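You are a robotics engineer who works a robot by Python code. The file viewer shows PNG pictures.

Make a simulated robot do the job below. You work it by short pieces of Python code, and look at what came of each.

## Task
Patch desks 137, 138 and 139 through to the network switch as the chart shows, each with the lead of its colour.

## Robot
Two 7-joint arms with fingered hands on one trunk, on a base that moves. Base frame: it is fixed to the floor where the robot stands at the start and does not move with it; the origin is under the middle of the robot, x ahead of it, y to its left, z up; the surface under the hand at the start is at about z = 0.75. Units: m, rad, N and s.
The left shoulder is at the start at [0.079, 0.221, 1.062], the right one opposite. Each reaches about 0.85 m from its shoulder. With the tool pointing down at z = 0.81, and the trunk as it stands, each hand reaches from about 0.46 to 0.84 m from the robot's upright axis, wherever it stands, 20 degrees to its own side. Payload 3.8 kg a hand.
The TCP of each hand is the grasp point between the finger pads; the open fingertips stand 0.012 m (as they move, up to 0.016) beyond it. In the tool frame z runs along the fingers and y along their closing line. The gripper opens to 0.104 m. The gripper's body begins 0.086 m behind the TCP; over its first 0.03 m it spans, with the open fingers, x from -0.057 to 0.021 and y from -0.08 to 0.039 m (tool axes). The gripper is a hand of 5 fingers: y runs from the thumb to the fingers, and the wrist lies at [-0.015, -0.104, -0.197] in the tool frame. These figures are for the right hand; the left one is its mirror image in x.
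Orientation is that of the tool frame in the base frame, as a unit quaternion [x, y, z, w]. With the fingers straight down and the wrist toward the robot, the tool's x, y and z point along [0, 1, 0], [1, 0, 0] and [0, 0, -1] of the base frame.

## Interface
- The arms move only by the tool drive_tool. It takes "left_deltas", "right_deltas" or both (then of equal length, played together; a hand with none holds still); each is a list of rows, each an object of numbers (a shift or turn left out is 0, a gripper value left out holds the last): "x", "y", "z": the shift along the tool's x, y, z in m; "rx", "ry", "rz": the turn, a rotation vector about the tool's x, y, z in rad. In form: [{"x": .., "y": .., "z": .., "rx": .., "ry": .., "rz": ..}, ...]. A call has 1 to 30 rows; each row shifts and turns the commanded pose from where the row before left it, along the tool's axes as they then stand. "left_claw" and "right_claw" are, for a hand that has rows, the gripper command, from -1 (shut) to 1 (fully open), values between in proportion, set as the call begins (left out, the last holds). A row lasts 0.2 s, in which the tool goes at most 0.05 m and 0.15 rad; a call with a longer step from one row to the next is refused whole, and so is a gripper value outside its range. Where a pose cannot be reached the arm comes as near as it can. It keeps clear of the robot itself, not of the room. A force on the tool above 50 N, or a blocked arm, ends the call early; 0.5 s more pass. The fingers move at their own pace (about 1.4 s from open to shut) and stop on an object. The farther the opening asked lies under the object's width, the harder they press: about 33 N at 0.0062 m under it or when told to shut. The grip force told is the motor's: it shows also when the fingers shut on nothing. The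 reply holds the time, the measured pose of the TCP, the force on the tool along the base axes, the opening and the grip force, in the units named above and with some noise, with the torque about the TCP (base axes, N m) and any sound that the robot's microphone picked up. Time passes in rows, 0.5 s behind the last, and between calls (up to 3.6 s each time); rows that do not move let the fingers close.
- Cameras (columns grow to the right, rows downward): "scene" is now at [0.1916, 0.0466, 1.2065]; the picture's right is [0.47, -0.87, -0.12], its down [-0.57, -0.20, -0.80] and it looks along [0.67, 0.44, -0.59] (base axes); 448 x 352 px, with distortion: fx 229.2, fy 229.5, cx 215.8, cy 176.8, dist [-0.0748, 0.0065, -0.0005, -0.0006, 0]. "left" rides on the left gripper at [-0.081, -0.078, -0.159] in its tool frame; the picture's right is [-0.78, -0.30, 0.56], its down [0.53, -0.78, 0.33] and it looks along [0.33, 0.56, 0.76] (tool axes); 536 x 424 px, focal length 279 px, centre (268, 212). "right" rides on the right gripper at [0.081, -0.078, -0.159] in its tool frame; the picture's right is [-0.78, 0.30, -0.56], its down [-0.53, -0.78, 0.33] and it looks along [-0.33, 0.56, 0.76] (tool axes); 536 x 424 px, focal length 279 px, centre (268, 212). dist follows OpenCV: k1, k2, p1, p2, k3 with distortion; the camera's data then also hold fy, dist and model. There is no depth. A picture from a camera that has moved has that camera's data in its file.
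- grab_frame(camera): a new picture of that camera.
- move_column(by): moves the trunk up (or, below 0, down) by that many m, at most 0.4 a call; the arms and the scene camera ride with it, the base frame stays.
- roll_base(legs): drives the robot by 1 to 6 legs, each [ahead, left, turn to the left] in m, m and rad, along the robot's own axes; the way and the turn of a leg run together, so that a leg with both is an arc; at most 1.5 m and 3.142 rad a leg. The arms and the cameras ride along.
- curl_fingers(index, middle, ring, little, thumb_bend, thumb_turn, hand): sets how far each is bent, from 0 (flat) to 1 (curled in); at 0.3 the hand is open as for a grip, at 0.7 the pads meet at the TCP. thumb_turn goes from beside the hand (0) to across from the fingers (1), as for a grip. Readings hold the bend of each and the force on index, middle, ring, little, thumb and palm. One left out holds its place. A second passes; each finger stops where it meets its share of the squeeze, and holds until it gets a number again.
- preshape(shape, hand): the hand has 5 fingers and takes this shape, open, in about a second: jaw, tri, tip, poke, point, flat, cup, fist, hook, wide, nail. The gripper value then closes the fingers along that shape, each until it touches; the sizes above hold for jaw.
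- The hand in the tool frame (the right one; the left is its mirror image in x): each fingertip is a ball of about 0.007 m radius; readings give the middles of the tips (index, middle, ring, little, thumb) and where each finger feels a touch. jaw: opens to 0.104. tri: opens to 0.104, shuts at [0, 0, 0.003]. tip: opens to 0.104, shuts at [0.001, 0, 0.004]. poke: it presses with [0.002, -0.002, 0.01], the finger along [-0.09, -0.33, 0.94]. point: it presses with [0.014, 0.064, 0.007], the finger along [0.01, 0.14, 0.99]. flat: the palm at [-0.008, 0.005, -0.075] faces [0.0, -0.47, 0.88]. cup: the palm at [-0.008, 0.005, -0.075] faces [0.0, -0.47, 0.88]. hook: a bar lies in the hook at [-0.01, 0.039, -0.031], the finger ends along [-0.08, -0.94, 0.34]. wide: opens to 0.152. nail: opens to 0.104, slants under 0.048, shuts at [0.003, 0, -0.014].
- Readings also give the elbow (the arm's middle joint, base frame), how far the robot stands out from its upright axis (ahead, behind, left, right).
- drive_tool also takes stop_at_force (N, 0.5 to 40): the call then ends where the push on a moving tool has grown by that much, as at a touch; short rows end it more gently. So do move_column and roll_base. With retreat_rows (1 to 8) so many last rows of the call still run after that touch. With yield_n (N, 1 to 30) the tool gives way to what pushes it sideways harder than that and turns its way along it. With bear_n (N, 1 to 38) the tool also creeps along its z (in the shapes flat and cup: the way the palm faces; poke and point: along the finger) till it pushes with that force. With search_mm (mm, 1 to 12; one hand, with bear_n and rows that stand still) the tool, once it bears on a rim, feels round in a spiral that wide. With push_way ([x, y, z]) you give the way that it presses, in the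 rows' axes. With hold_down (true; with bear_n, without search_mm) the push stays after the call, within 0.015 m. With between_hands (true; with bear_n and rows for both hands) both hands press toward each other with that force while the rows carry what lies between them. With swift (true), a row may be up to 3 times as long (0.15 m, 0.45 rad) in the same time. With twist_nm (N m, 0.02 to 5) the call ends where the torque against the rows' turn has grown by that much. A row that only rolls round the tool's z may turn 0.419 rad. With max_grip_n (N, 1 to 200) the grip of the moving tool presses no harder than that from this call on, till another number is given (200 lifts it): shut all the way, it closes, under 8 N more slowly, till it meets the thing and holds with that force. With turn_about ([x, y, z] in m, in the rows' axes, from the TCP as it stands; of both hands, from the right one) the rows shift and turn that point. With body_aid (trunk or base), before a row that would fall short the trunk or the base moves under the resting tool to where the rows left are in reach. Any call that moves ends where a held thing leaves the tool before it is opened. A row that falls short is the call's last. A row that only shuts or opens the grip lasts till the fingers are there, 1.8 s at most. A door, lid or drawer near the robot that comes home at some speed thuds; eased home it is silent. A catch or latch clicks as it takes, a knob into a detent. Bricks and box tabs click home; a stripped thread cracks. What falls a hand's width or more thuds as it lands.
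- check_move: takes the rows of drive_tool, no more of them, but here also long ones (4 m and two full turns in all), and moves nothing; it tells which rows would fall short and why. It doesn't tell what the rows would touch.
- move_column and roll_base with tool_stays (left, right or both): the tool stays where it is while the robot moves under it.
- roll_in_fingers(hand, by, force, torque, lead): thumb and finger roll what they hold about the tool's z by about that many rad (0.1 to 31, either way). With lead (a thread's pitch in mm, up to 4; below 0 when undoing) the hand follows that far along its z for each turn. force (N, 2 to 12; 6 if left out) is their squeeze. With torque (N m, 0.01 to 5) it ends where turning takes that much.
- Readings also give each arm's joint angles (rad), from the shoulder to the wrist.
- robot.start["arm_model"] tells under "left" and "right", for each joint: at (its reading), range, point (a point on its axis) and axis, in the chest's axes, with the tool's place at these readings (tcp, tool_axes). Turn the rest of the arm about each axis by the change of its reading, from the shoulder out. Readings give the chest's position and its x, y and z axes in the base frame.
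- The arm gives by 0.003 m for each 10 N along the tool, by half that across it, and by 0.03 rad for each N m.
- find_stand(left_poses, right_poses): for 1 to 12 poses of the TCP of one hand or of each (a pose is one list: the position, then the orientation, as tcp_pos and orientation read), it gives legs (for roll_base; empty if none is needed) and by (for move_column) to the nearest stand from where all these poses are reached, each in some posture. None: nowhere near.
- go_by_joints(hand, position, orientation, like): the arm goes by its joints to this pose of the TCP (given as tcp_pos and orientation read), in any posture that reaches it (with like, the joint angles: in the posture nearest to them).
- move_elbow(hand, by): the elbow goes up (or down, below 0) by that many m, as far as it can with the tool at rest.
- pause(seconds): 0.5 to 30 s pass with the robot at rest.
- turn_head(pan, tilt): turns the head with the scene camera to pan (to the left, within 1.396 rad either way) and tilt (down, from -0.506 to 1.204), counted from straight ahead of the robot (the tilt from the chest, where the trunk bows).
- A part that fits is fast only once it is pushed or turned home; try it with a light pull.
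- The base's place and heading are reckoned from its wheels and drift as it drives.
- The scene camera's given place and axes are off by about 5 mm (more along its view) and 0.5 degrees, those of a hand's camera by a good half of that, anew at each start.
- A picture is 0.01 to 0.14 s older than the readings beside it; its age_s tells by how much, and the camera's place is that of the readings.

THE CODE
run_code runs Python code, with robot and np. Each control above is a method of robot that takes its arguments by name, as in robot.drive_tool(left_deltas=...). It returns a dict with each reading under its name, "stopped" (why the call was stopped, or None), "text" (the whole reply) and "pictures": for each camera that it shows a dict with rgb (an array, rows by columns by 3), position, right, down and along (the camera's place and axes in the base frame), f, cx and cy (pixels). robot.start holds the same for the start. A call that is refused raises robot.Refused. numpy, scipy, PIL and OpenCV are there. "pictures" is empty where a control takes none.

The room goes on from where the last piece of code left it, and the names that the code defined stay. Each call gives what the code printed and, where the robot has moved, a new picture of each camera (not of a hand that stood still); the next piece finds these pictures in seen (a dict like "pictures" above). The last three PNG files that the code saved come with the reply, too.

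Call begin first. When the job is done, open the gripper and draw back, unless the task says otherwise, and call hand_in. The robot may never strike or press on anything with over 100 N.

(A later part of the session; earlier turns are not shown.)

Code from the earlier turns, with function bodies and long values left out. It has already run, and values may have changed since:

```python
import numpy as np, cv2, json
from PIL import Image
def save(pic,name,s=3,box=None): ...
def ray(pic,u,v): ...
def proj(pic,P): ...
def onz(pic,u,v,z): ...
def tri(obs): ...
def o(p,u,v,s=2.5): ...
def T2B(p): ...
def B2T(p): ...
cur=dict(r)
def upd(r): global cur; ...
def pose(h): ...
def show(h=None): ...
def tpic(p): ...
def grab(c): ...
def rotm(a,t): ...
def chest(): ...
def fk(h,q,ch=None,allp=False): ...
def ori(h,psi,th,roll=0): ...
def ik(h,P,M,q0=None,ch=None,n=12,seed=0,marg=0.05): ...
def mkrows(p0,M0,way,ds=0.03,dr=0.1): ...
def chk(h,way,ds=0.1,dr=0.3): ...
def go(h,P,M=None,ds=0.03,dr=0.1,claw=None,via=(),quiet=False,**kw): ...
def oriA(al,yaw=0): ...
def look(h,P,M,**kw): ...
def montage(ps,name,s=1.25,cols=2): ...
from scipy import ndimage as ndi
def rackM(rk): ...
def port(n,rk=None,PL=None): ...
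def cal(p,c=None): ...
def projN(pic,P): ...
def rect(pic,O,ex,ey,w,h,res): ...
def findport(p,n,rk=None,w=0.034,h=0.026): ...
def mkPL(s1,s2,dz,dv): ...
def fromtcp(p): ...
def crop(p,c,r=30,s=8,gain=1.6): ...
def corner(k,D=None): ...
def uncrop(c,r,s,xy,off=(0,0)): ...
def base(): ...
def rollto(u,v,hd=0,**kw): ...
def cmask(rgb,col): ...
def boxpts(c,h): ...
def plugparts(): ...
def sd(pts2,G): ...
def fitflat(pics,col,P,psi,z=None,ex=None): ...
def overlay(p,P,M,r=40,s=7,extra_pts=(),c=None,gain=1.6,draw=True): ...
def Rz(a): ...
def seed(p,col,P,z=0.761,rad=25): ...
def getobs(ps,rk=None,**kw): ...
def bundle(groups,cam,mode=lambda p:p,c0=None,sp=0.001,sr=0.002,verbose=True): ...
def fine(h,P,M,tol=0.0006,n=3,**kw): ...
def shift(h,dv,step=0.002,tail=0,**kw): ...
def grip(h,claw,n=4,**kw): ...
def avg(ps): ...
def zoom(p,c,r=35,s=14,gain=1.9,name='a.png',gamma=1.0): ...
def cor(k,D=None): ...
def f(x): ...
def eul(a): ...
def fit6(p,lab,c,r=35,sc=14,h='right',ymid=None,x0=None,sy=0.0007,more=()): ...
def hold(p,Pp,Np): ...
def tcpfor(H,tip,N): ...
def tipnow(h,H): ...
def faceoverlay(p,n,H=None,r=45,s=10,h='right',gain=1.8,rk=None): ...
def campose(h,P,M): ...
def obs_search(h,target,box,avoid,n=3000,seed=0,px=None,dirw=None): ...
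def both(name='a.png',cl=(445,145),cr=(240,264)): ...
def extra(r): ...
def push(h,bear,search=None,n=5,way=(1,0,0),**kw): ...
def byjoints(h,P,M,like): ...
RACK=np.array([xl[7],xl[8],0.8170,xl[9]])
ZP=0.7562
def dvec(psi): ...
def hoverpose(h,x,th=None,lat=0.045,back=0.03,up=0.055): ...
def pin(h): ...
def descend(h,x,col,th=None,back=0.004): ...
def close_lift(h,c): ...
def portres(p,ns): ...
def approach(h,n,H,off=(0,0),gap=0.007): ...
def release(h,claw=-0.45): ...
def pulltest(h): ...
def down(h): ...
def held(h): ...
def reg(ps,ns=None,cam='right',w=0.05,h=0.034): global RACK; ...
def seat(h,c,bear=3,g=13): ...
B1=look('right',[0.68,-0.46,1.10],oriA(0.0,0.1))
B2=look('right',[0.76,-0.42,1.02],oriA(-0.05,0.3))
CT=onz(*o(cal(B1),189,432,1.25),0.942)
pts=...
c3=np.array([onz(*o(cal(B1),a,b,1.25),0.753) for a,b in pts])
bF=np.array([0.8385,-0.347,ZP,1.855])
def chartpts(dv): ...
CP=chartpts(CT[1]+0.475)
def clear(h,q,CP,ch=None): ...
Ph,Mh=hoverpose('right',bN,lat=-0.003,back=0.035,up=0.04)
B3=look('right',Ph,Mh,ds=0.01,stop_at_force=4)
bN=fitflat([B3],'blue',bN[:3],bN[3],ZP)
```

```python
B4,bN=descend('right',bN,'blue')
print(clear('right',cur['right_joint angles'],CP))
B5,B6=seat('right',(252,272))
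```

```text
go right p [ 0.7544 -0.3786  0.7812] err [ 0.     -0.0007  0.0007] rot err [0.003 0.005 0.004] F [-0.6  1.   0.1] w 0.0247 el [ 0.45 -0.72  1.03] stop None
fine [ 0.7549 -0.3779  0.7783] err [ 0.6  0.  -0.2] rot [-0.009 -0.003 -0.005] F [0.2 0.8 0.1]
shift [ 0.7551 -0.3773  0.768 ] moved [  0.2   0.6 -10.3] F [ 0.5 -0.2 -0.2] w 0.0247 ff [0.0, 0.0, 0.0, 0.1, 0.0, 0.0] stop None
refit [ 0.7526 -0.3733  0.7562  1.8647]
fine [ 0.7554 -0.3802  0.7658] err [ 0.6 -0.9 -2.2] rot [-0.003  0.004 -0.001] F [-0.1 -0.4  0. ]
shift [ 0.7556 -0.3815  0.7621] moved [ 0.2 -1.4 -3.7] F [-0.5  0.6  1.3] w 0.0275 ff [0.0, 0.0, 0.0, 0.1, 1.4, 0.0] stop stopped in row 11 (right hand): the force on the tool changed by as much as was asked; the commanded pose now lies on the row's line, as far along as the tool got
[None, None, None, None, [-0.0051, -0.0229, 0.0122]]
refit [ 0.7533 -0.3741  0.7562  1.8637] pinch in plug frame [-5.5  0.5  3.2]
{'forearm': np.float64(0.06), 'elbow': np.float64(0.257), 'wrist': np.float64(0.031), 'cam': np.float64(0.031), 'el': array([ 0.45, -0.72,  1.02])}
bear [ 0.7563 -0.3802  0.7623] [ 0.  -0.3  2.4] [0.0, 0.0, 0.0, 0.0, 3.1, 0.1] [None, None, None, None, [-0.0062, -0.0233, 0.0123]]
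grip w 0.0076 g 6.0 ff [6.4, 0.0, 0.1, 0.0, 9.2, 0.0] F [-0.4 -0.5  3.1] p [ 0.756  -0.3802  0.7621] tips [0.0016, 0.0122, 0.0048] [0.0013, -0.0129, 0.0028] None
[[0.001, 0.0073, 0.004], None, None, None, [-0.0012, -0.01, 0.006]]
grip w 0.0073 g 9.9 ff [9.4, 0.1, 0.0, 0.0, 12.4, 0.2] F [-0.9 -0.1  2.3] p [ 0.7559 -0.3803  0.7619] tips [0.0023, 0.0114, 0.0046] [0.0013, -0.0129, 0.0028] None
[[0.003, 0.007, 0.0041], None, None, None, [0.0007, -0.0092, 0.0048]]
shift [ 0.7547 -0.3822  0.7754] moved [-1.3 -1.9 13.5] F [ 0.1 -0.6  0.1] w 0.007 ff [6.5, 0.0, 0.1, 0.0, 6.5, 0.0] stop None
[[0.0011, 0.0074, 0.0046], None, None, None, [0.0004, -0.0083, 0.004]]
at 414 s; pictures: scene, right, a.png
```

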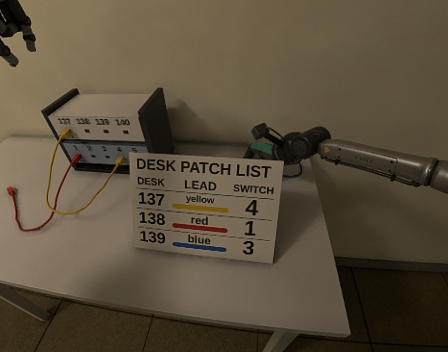

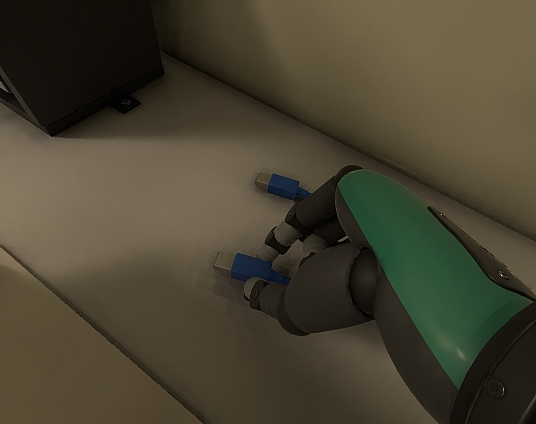

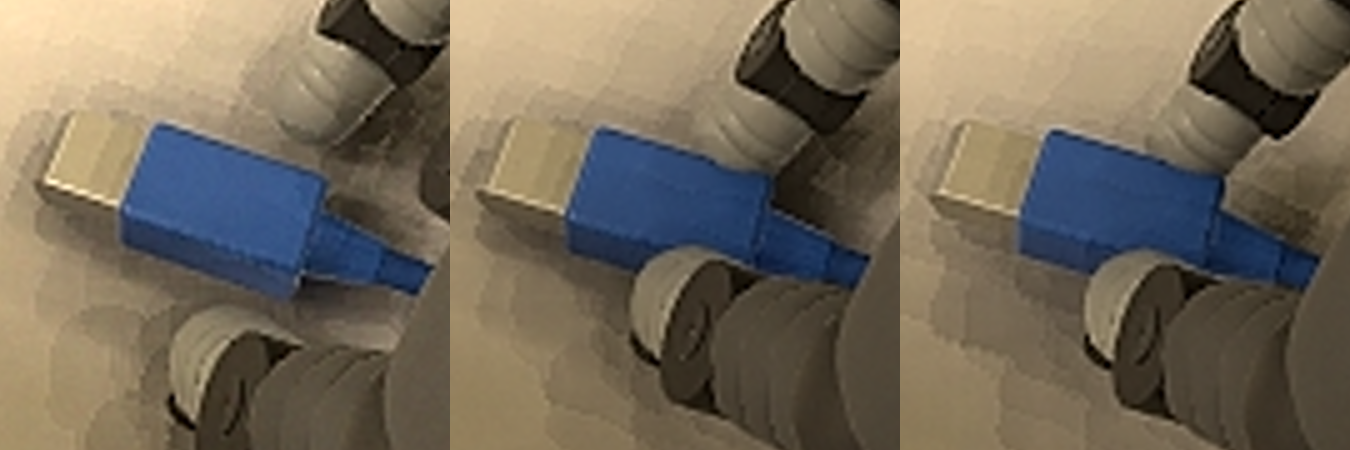

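```python
assert held('right')
way=[([0.765,-0.37,0.90],ori('right',1.85,0.5)),([0.76,-0.36,1.02],ori('right',1.7,0.8)),([0.75,-0.36,1.15],ori('right',1.57,1.1))]
c=chk('right',way)
if 'every row' in c['text']:
    go('right',*way[-1],via=way[:-1],ds=0.012,dr=0.05)
    upd(robot.turn_head(pan=0.05,tilt=0.3));show('right')
    sc=grab('scene');save(sc,'a.png',2.2)
```

```text
6 every row is in reach
right fingertips at the last pose, as now bent (base frame): [[0.841, -0.017, 1.15], [0.853, -0.079, 1.17], [0.856, -0.092, 1.158], [0.859, -0.101, 1.15], [0.819, -0.029, 1.151]]
go right p [ 0.7499 -0.3599  1.151 ] err [-0.0001  0.0001  0.001 ] rot err [ 0.001 -0.003 -0.   ] F [-0.8 -0.3 -0.3] w 0.0067 el [ 0.42 -0.77  1.14] stop None
right p [ 0.7503 -0.3599  1.1505] x [-0.003  0.453  0.892] z [ 0.002  0.892 -0.453] F [0.2 0.1 0.4] w 0.0067 g 6.3 ff [6.5, 0.0, 0.0, 0.0, 6.5, 0.0]
   q [2.093, 0.604, -1.494, 1.438, -1.389, 0.63, -1.847] elbow [ 0.421 -0.767  1.138]
   stopped: None t 422.5
at 422 s; pictures: scene, right, a.png
```

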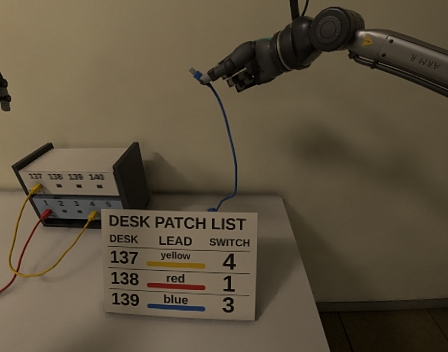

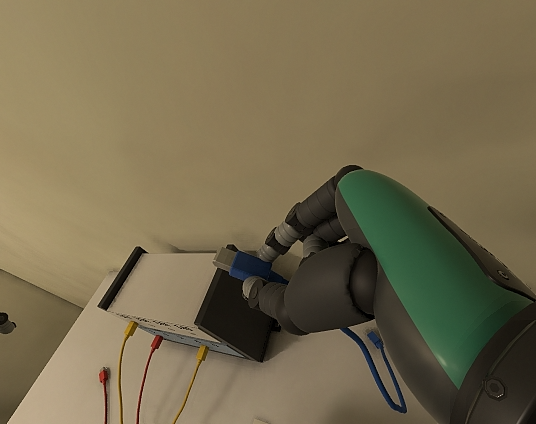

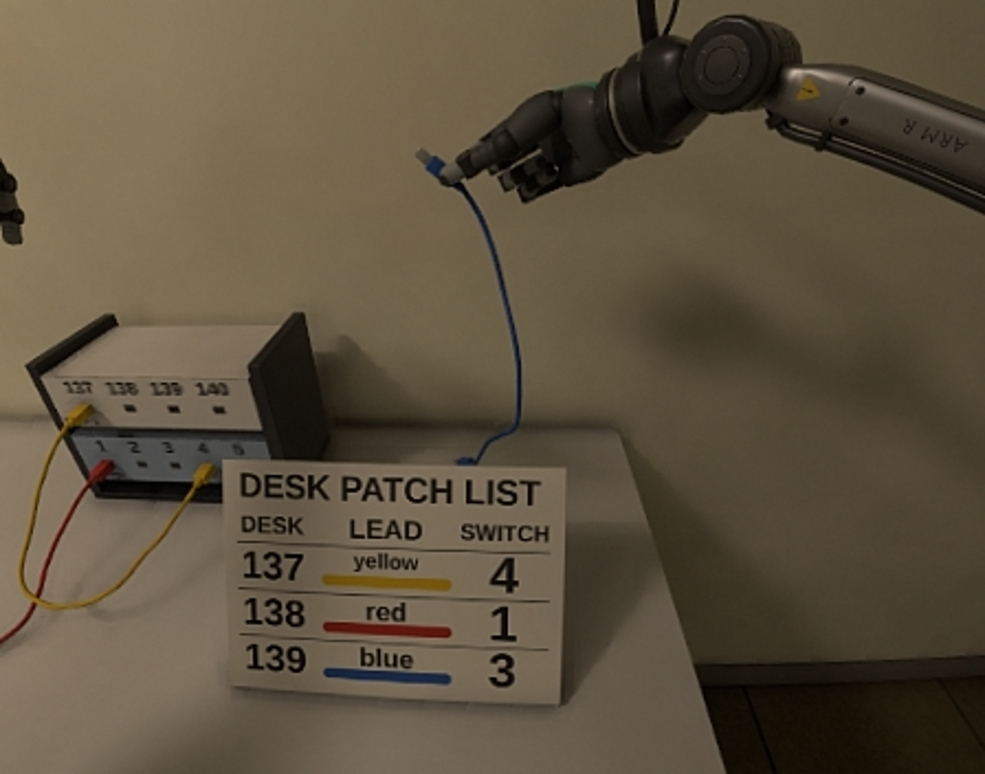

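```python
go('right',[0.74,-0.36,1.25],ori('right',1.57,1.15),ds=0.008)
assert held('right')
r=upd(robot.move_column(by=0.1));extra(r);show('right')
r=upd(robot.move_column(by=0.1));extra(r);show();print(cur['chest position'],cur['trunk travel left (down, up)'])
upd(robot.pause(seconds=2))
sc=grab('scene');save(sc,'a.png',2.2)
```

```text
go right p [ 0.7404 -0.3604  1.2512] err [ 0.0004 -0.0004  0.0012] rot err [ 0.002  0.009 -0.001] F [0.1 0.4 0.1] w 0.0087 el [ 0.42 -0.75  1.17] stop None
right p [ 0.7411 -0.3587  1.3487] x [0.007 0.406 0.914] z [-0.003  0.914 -0.406] F [-0.3 -0.1 -0.2] w 0.0089 g 6.3 ff [6.4, 0.1, 0.1, 0.0, 6.5, 0.0]
   q [1.899, 0.394, -1.138, 1.091, -1.447, 0.895, -1.99] elbow [ 0.409 -0.712  1.247]
   stopped: None t 427.5
left p [ 0.6396 -0.004   1.3252] x [-0.1    0.995 -0.006] z [ 0.151  0.009 -0.988] F [0.3 0.3 0.4] w 0.0356 g 0.0 ff [0.1, 0.0, 0.1, 0.0, 0.0, 0.0]
   q [1.578, 1.098, -0.85, 1.518, -1.965, 1.532, -2.77] elbow [0.263 0.069 1.295]
right p [ 0.7412 -0.3605  1.4488] x [0.009 0.406 0.914] z [-0.005  0.914 -0.406] F [ 0.6 -0.2 -0.3] w 0.0089 g 5.9 ff [6.4, 0.0, 0.1, 0.1, 6.5, 0.0]
   q [1.789, 0.304, -1.054, 0.934, -1.477, 0.934, -2.096] elbow [ 0.393 -0.692  1.346]
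   stopped: None t 429.3
[0.2304, -0.3429, 1.28] [-0.353, 0.103]
at 431 s; pictures: scene, right, left, a.png
```

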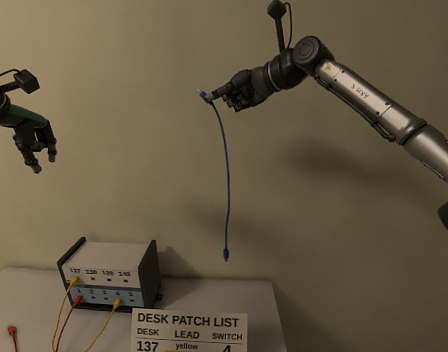

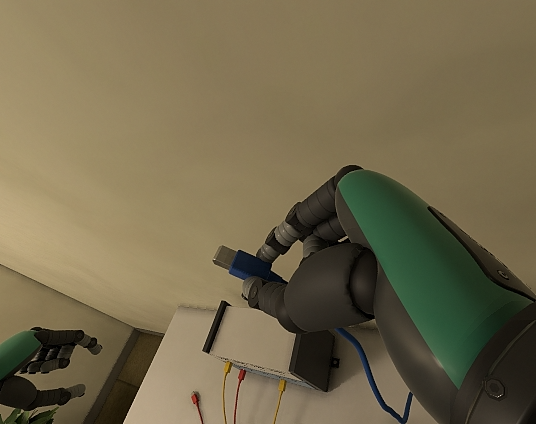

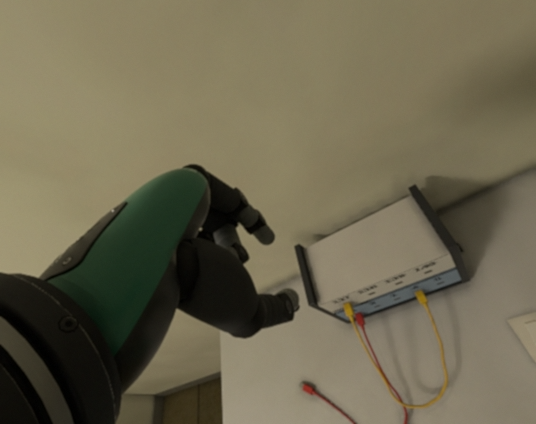

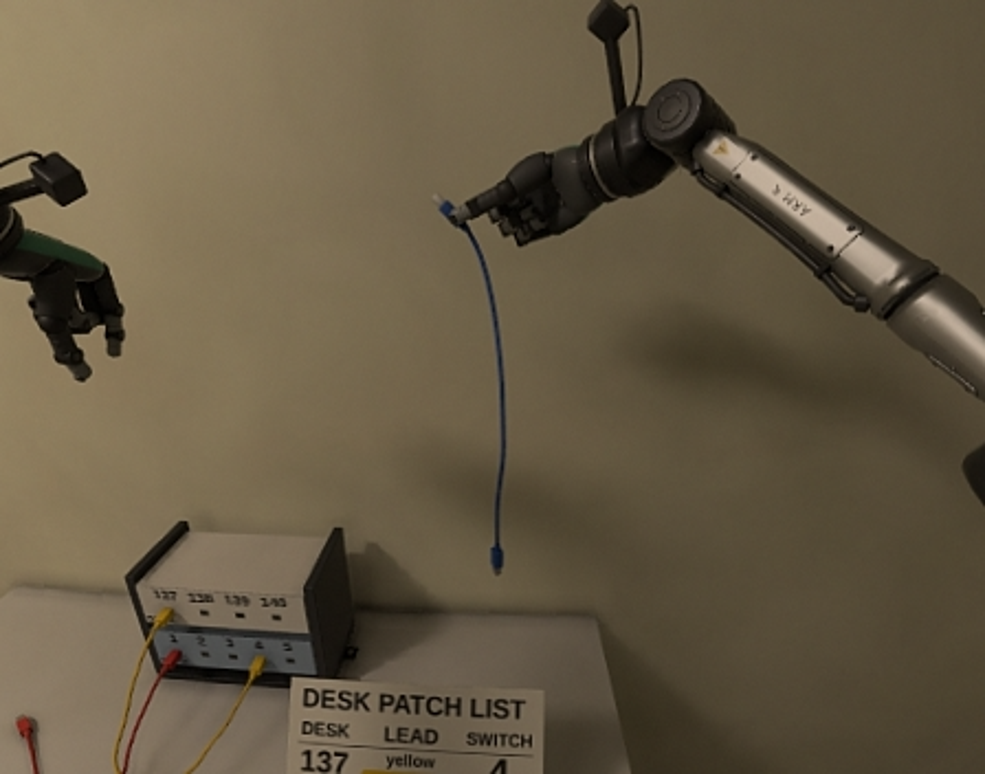

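```python
go('right',[0.72,-0.36,1.475],ori('right',1.57,1.15),ds=0.006)
go('right',[0.60,-0.33,1.475],ori('right',1.57,1.15),ds=0.006)
assert held('right')
b=base();rollto(b[0]-0.06,b[1]+0.06)
rollto(b[0]-0.12,b[1]+0.12)
upd(robot.turn_head(pan=0.1,tilt=0.6));upd(robot.pause(seconds=2));show()
sc=grab('scene');save(sc,'a.png',2.2)
```

```text
go right p [ 0.7216 -0.3595  1.4756] err [0.0016 0.0005 0.0006] rot err [ 0.003 -0.001 -0.   ] F [ 0.3  0.2 -0.8] w 0.0074 el [ 0.39 -0.7   1.36] stop None
go right p [ 0.5986 -0.3301  1.4729] err [-0.0014 -0.0001 -0.0021] rot err [-0.004 -0.001  0.   ] F [ 0.5 -0.2 -0.3] w 0.0074 el [ 0.37 -0.76  1.35] stop None
base [ 0.0349 -0.3496  0.008 ] None
base [-0.0259 -0.2835 -0.003 ] None
left p [0.5287 0.1103 1.3262] x [-0.084  0.996 -0.007] z [ 0.152  0.006 -0.988] F [-0.6  0.7 -0.3] w 0.0356 g 0.0 ff [0.1, 0.2, 0.1, 0.1, 0.1, 0.1]
   q [1.58, 1.096, -0.848, 1.517, -1.965, 1.536, -2.772] elbow [0.149 0.188 1.297]
right p [ 0.4818 -0.2155  1.4734] x [0.005 0.415 0.91 ] z [ 0.016  0.91  -0.415] F [-0.1  0.  -0.5] w 0.0069 g 5.9 ff [6.6, 0.1, 0.0, 0.0, 6.6, 0.1]
   q [1.845, 0.555, -1.101, 1.602, -1.662, 0.96, -1.522] elbow [ 0.243 -0.64   1.356]
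   stopped: None t 444.0
at 444 s; pictures: scene, right, left, a.png
```

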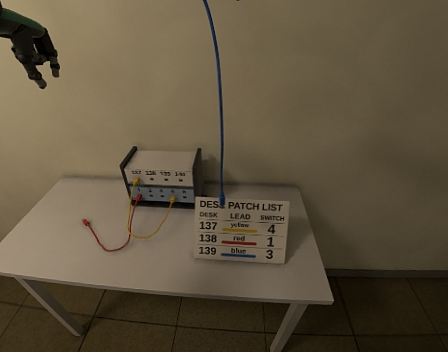

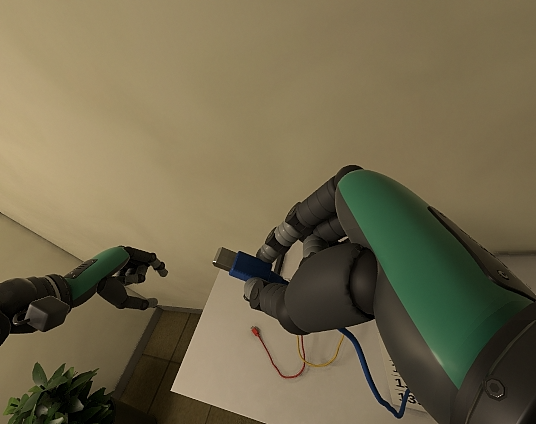

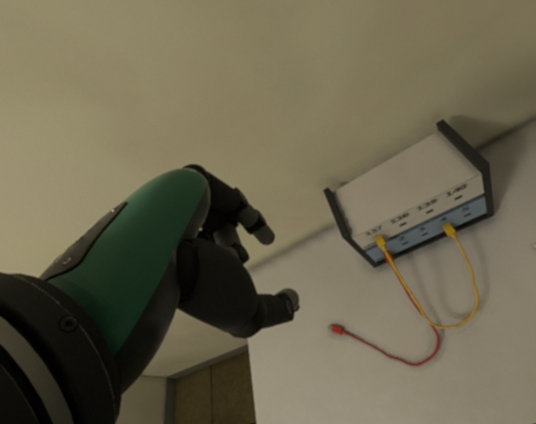

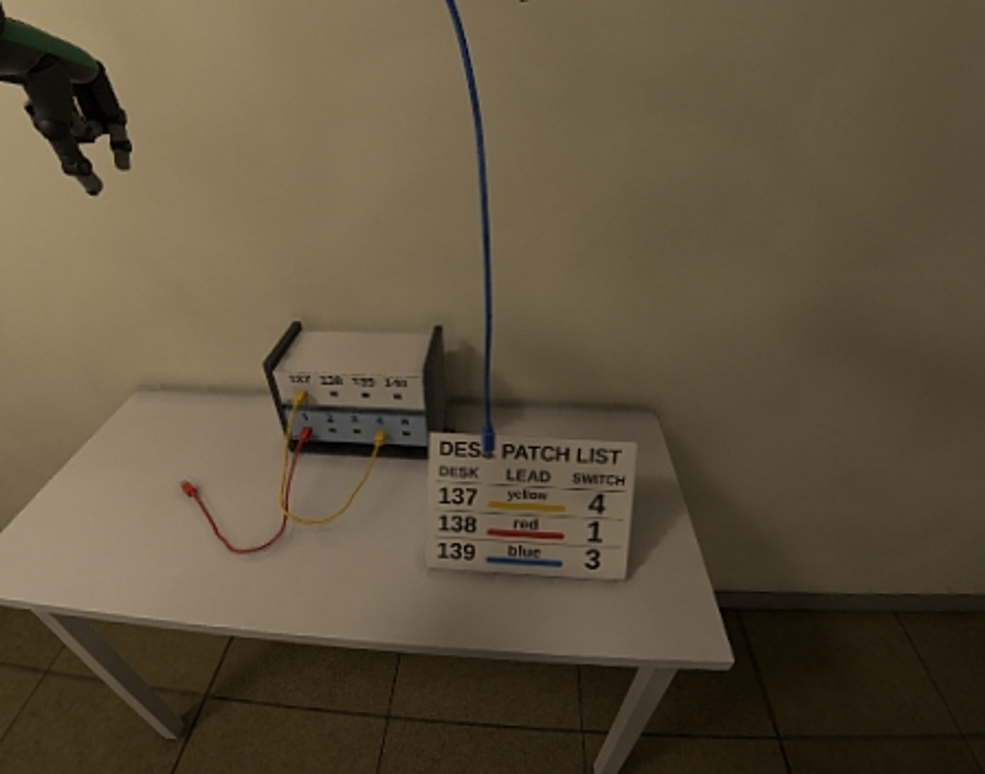

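```python
Lq=look('left',[0.52,0.10,1.22],oriA(0.35,-0.7))
sc=grab('scene');rr=grab('right')
montage([Lq],'a.png',2,1)
def blob(p,col,c,rad=20,sig=2):
    m=ndi.gaussian_filter(cmask(p['rgb'],col),sig);yy,xx=np.mgrid[:m.shape[0],:m.shape[1]]
    m=m*((xx-c[0])**2+(yy-c[1])**2<rad**2);w=m>0.85*m.max();return xx[w].mean(),yy[w].mean()
a=blob(sc,'blue',(222,199),8,1.2);Xg=onz(sc,*a,1.03);print(Xg)
b=blob(Lq,'blue',projN(cal(Lq),Xg),35);print(b,tri([(sc,*a),(cal(Lq),*b)]))
print('chart BL',onz(sc,194,258,0.752),'edge',onz(sc,200,292,0.7505))
```

```text
go left p [0.5259 0.106  1.2907] err [0.0059 0.006  0.0707] rot err [0.036 0.132 0.52 ] F [0.4 0.  0. ] w 0.0356 el [0.1  0.21 1.3 ] stop None
  >> left hand out of reach, approached as far as the arm can: row 4 (row 4: joint 7 at its end (1 is at the shoulder); short by 0.011 m and 0.087 rad)
[ 0.5248 -0.2449  1.03  ]
code85:7: RuntimeWarning: Mean of empty slice.
  m=m*((xx-c[0])**2+(yy-c[1])**2<rad**2);w=m>0.85*m.max();return xx[w].mean(),yy[w].mean()
numpy/_core/_methods.py:144: RuntimeWarning: invalid value encountered in scalar divide
  ret = ret.dtype.type(ret / rcount)
(np.float64(nan), np.float64(nan)) (array([nan, nan, nan]), array([nan, nan]))
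chart BL [ 0.5331 -0.1563  0.752 ] edge [ 0.4173 -0.1939  0.7505]
at 446 s; pictures: scene, left, a.png
```

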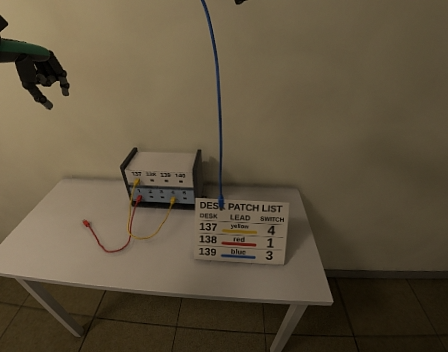

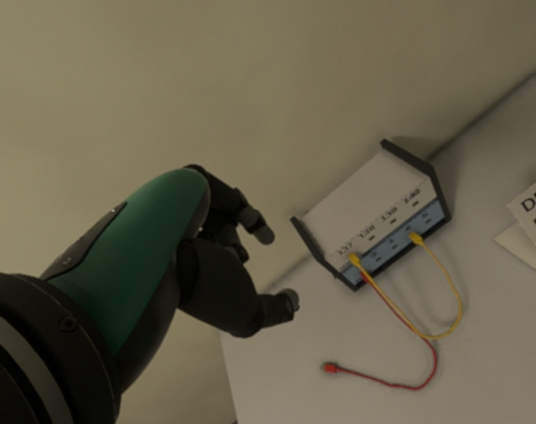

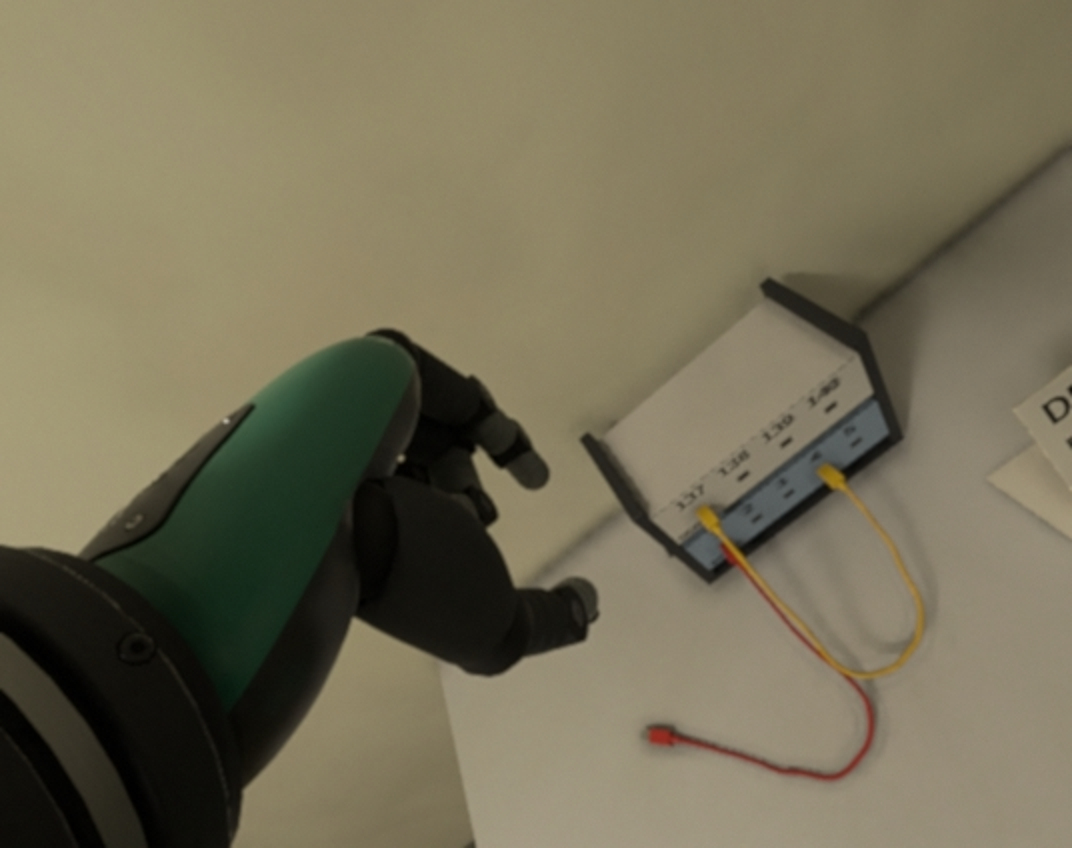

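```python
go('left',[0.53,0.13,1.33],oriA(0.15,0.15))
sc1=grab('scene');t1=pose('right')[0];a1=blob(sc1,'blue',(222,200),10,1.2)
go('right',[0.45,-0.19,1.36],ori('right',1.57,1.15),ds=0.006)
upd(robot.pause(seconds=3))
sc2=grab('scene');t2=pose('right')[0]
a2=blob(sc2,'blue',projN(sc2,Xg+t2-t1),22,1.2)
s1=dict(sc1,position=sc1['position']-t1);s2=dict(sc2,position=sc2['position']-t2)
off,res=tri([(s1,*a1),(s2,*a2)]);print(a1,a2,off,res,'plug',t2+off)
Image.fromarray(crop(sc2,a2,40,8,1.8)[0]).save('a.png')
```

```text
go left p [0.5305 0.1326 1.329 ] err [ 0.0005  0.0026 -0.001 ] rot err [-0.004  0.002  0.001] F [-0.2  0.2 -0.5] w 0.0356 el [0.13 0.19 1.33] stop None
go right p [ 0.4489 -0.1909  1.3621] err [-0.0011 -0.0009  0.0021] rot err [-0.004  0.     0.001] F [ 0.5 -0.2 -0.6] w 0.0072 el [ 0.24 -0.66  1.31] stop None
(np.float64(220.46666666666667), np.float64(201.73333333333332)) (np.float64(210.0), np.float64(239.27272727272728)) [ 0.0303 -0.0302 -0.4359] [0.0005 0.0005] plug [ 0.4793 -0.221   0.9263]
at 455 s; pictures: scene, right, left, a.png
```

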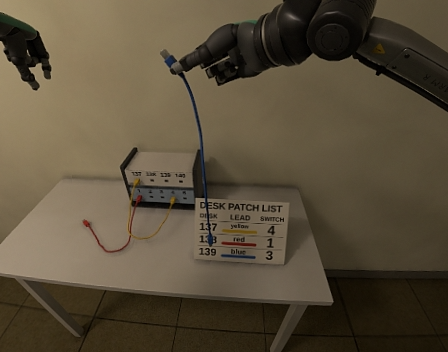

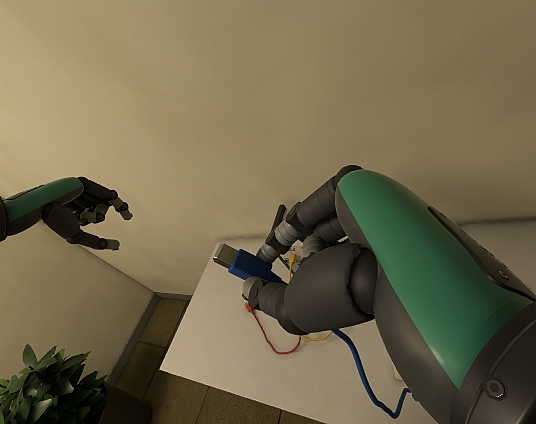

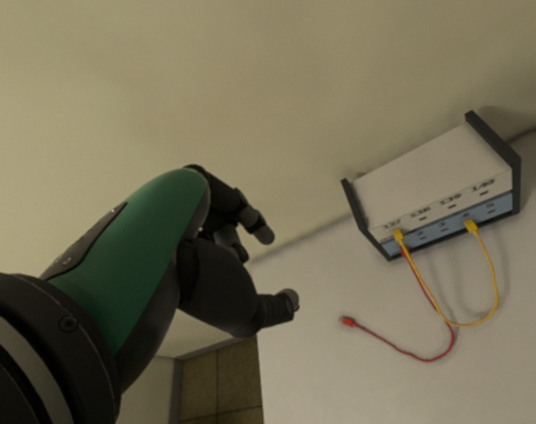

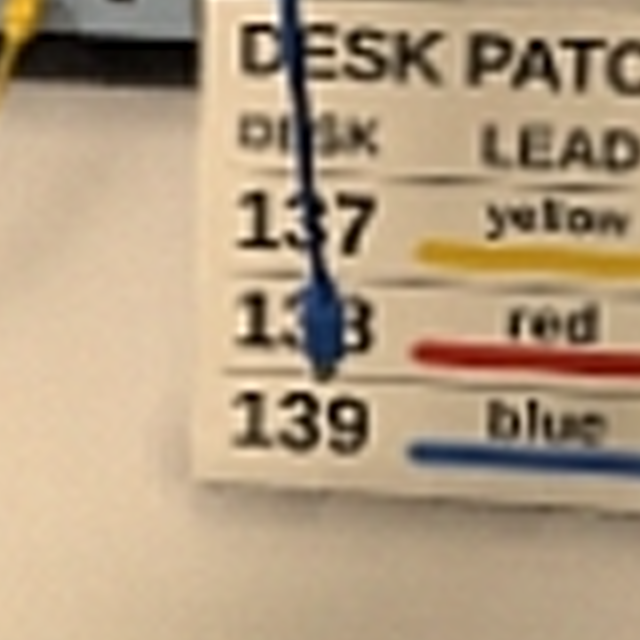

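```python
r=upd(robot.move_column(by=-0.135));extra(r);upd(robot.pause(seconds=2));show('right')
p,m=pose('right')
way=[(p+[-0.005,0.04,-0.025],m),(p+[-0.005,0.13,-0.08],ori('right',1.57,1.05)),(p+[0.0,0.20,-0.18],ori('right',1.45,0.85))]
c=chk('right',way)
sc=grab('scene')
if 'every row' in c['text']:
    go('right',*way[-1],via=way[:-1],ds=0.006,dr=0.04)
    sc=grab('scene');save(sc,'a.png',2.5)
```

```text
right p [ 0.4496 -0.1914  1.2262] x [-0.004  0.404  0.915] z [ 0.003  0.915 -0.404] F [ 0.3 -0.3 -1.5] w 0.0075 g 6.3 ff [6.4, 0.1, 0.0, 0.0, 6.4, 0.0]
   q [1.604, 0.614, -0.97, 2.047, -2.046, 1.004, -1.25] elbow [ 0.277 -0.656  1.127]
   stopped: None t 459.5
5 every row is in reach
right fingertips at the last pose, as now bent (base frame): [[0.417, 0.195, 1.043], [0.42, 0.139, 1.077], [0.422, 0.124, 1.069], [0.425, 0.112, 1.064], [0.394, 0.187, 1.044]]
go right p [0.4487 0.0085 1.0457] err [-0.0009 -0.0001 -0.0005] rot err [-0.001  0.     0.002] F [-0.  -0.3  0.1] w 0.0081 el [ 0.31 -0.46  1.12] stop None
at 470 s; pictures: scene, right, left, a.png
```

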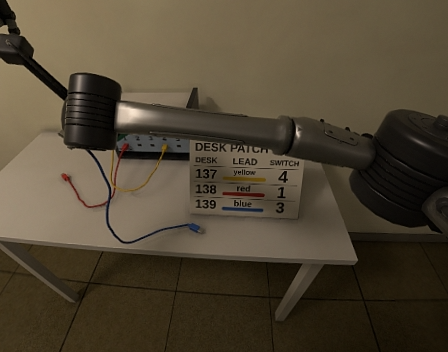

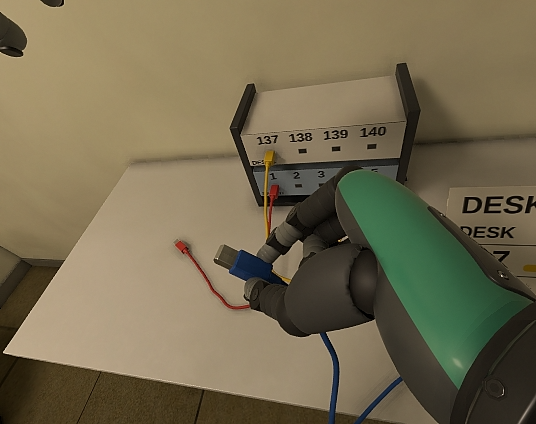

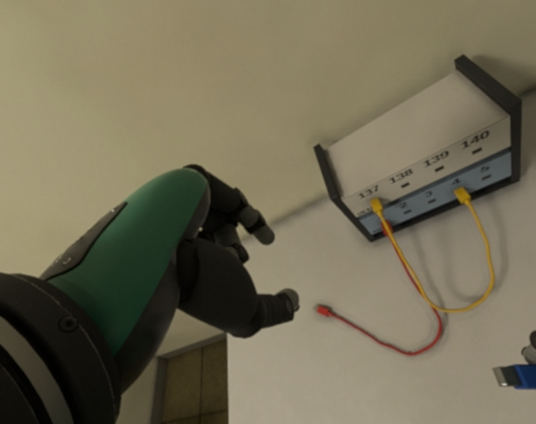

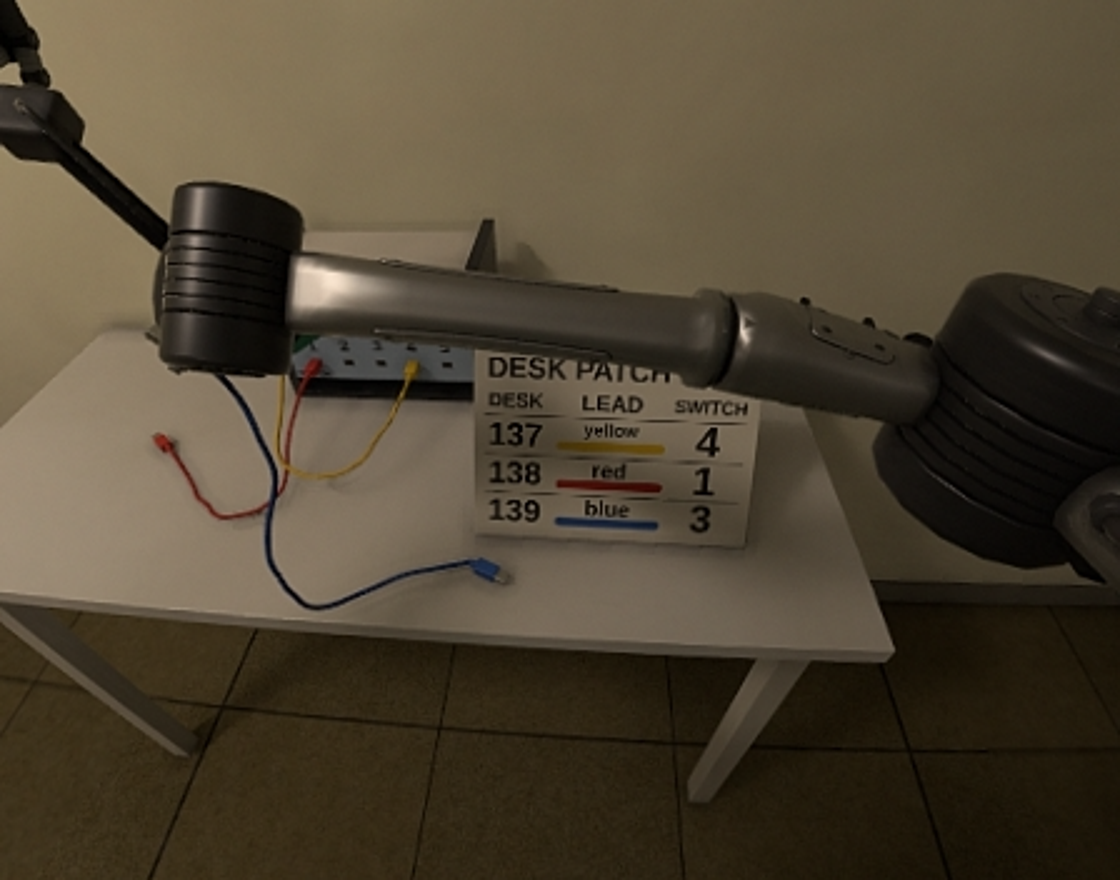

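```python
go('right',[0.56,-0.02,1.01],ori('right',1.2,0.7),ds=0.008,dr=0.04)
assert held('right')
r=upd(robot.move_column(by=-0.065,tool_stays='right'));extra(r);print(r['stopped'],cur['trunk travel left (down, up)'])
rollto(0.0,-0.02,tool_stays='right');show('right')
go('right',[0.60,-0.02,0.97],ori('right',0.5,0.6),ds=0.008,dr=0.04)
assert held('right')
rollto(0.09,0.24,tool_stays='right');show()
upd(robot.turn_head(pan=-0.45,tilt=0.6))
```

```text
go right p [ 0.5594 -0.0206  1.0105] err [-0.0006 -0.0006  0.0005] rot err [-0.007  0.001  0.002] F [0.  0.3 0. ] w 0.0075 el [ 0.31 -0.42  1.15] stop None
None [-0.151, 0.305]
base [ 0.004  -0.0164 -0.002 ] None
right p [ 0.5645 -0.0178  1.0101] x [0.28  0.715 0.641] z [ 0.228  0.599 -0.767] F [-0.8 -0.8 -0.3] w 0.0078 g 5.9 ff [5.7, 0.1, 0.1, 0.0, 5.7, 0.1]
   q [1.892, 0.745, -1.395, 2.068, -2.178, 1.257, -1.131] elbow [ 0.316 -0.415  1.091]
   stopped: None t 481.7
go right p [ 0.5999 -0.0197  0.9697] err [-0.0001  0.0003 -0.0003] rot err [-0.002  0.002  0.004] F [-0.2  0.5  0.8] w 0.009 el [ 0.36 -0.31  1.12] stop None
base [ 0.0893  0.233  -0.008 ] None
left p [0.6434 0.6517 1.1291] x [-0.152  0.988 -0.001] z [ 0.149  0.022 -0.989] F [-0.5  0.6  0.2] w 0.0356 g 0.0 ff [0.1, 0.0, 0.0, 0.0, 0.0, 0.0]
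   q [1.669, 1.216, -0.653, 1.679, -1.951, 1.651, -2.721] elbow [0.289 0.723 1.077]
right p [ 0.6024 -0.026   0.9693] x [0.724 0.396 0.564] z [ 0.495  0.27  -0.826] F [-0.4 -0.8 -1.1] w 0.0099 g 5.7 ff [6.2, 0.0, 0.1, 0.0, 6.3, 0.1]
   q [1.955, 1.344, -1.517, 2.41, -2.25, 1.595, -0.846] elbow [ 0.263 -0.264  1.082]
   stopped: None t 492.7
at 494 s; pictures: scene, right, left
```

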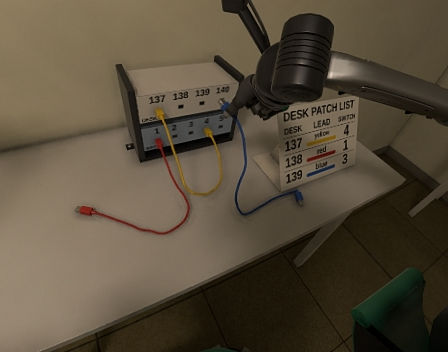

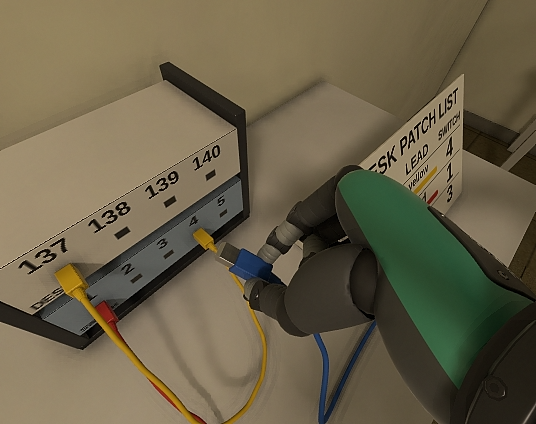

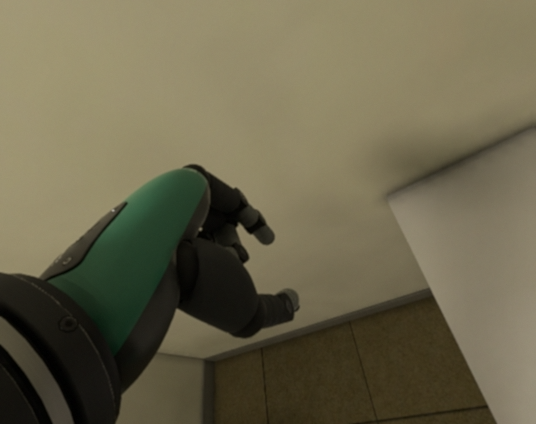

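```python
Q=[grab('right')]
Q.append(look('right',[0.635,-0.02,0.91],ori('right',0.4,0.6),ds=0.008,dr=0.04))
reg(Q,['138','139','140','2','3','5'],w=0.056)
Q.append(look('right',port('3')+[-0.09,-0.005,0.04],ori('right',0.15,0.55),ds=0.008,dr=0.04))
Q.append(look('right',port('3')+[-0.062,0,0.005],ori('right',RACK[3],0.5),ds=0.006,dr=0.04,stop_at_force=4))
reg(Q,['138','139','140','2','3','5'])
print(cur['right_fingertips'][0],cur['right_fingertips'][4],cur.get('right_touch'),cur['right_finger forces'])
Y5=avg([grab('right') for i in range(4)])
zoom(Y5,(246,266),name='a.png',gain=1.9);zoom(B5,(246,266),name='b.png',gain=1.6)
portres(Y5,['138','139','140','2','3','5'])
```

```text
go right p [ 0.6349 -0.0192  0.9118] err [-0.0001  0.0008  0.0018] rot err [-0.003  0.001  0.002] F [0.1 0.5 0.3] w 0.0099 el [ 0.3  -0.25  1.07] stop None
RACK [0.7492 0.0009 0.8176 0.0276] n 12 views 2 cost 0.8 sig [0.0007 0.0007 0.0005 0.0025]
go right p [ 0.6579 -0.0037  0.8558] err [-0.0013  0.0005 -0.0018] rot err [ 0.001 -0.    -0.003] F [ 0.3  0.2 -1. ] w 0.0099 el [ 0.37 -0.2   1.06] stop None
go right p [ 0.6875 -0.0002  0.8232] err [ 0.0003 -0.0011  0.0006] rot err [ 0.001 -0.002  0.001] F [ 1.3  0.4 -0.3] w 0.0081 el [ 0.4  -0.17  1.04] stop None
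RACK [0.7495 0.0011 0.8181 0.0275] n 24 views 4 cost 2.6 sig [0.0005 0.0005 0.0004 0.0014]
[0.0009, 0.0131, 0.0062] [0.0013, -0.012, 0.0031] [[0.002, 0.0085, 0.0042], None, None, None, [0.0011, -0.0076, 0.0029]] [6.1, 0.0, 0.0, 0.0, 6.1, 0.0]
138 px res [-1.3 -0.8] on face mm [-0.   0.3  1. ]
139 px res [-0.9 -0.7] on face mm [-0.   0.7  0.9]
140 px res [-0.7 -0.7] on face mm [-0.   1.1  1. ]
2 px res [-0.9 -0. ] on face mm [-0.   0.3  1.4]
3 px res [-0.7 -0.1] on face mm [-0.   0.6  1.3]
5 px res [-0.5 -0.3] on face mm [-0.   1.2  1.6]
at 503 s; pictures: scene, right, a.png, b.png
```

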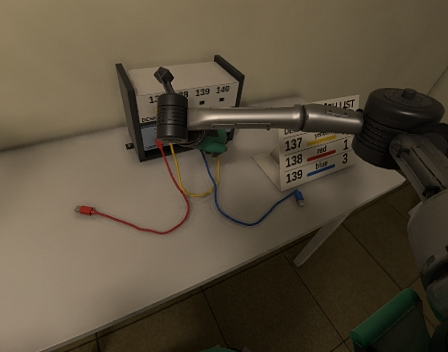

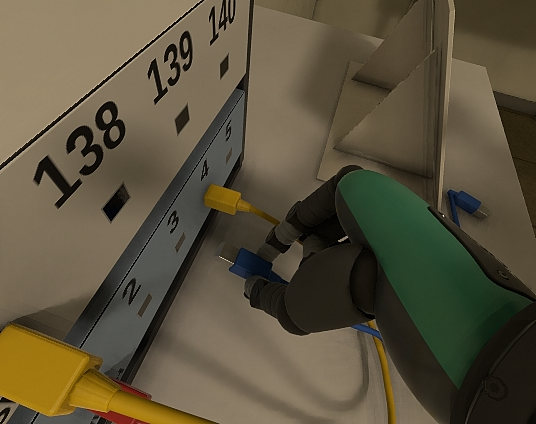

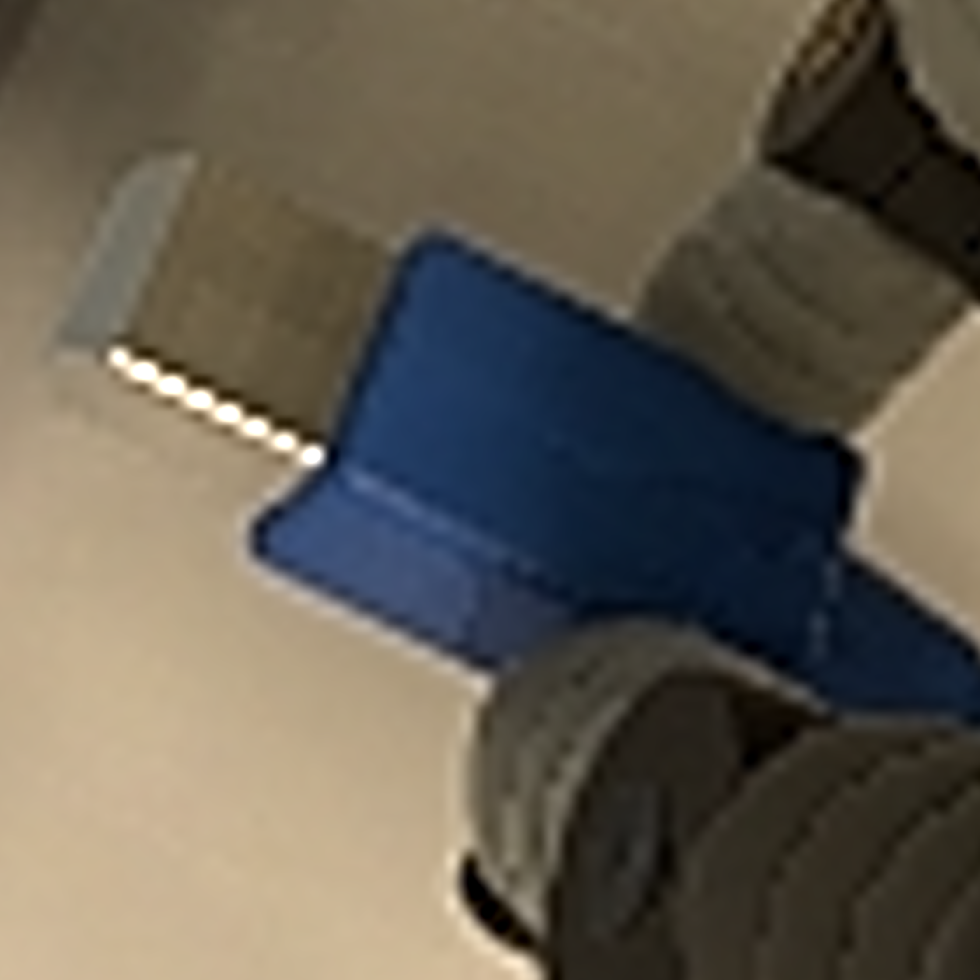

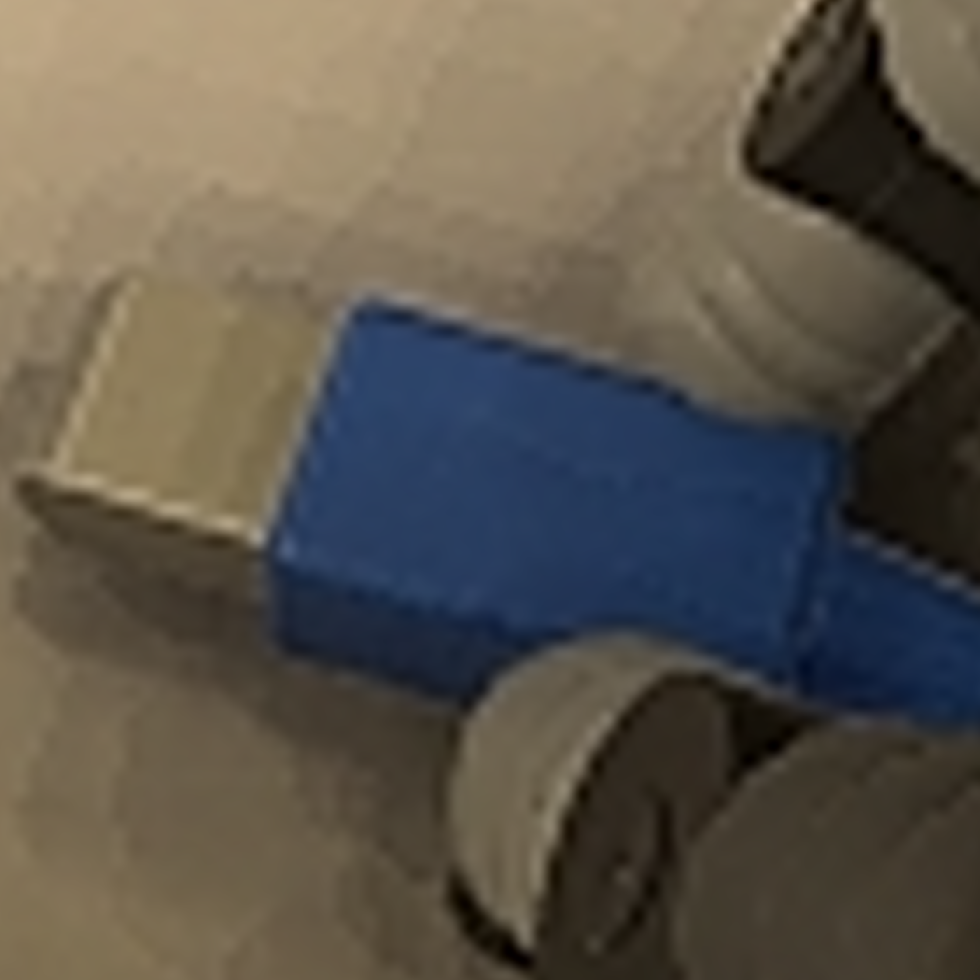

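```python
Pb,Nb=fit6(B5,dict(tFR=(360,290),tBR=(852,435),tFL=(272,555),bFL=(268,648),ntR=(100,290),ntL=(18,478),ctR=(130,275),ctL=(50,475),cbL=(55,540),rtL=(268,538)),(246,266),ymid=np.array([0.0015,-0.001,0.0044]),x0=np.r_[bN,0,0])
Pa,Na=fit6(Y5,dict(tFR=(430,222),tBR=(872,452),tFL=(330,468),bFL=(240,540),ntR=(135,165),ntL=(52,340),ctR=(200,150),ctL=(112,352),rtL=(322,455)),(246,266),ymid=np.array([0.0015,0.0005,0.0036]))
print(port('3'))
montage([overlay(B5,Pb,Nb,r=40,s=8,gain=1.9),overlay(Y5,Pa,Na,r=40,s=8,gain=1.9)],'a.png',1)
```

```text
plug [ 0.7526 -0.3722  0.7563] yaw,pitch,roll [ 1.907 -0.029  0.056] sig [0.0004 0.0003 0.0012 0.013  0.0274 0.0314] rms 1.02
 pinch in plug frame [-6.5  0.   2.6] tip [ 0.7441 -0.3481  0.7556]
plug [ 0.697  -0.0001  0.8185] yaw,pitch,roll [0.018 0.317 0.123] sig [0.0002 0.0005 0.0011 0.0131 0.0277 0.0318] rms 1.36
 pinch in plug frame [-6.3  0.9  4.1] tip [0.7213 0.0004 0.8265]
[0.7495 0.0011 0.8181]
at 503 s; pictures: a.png
```

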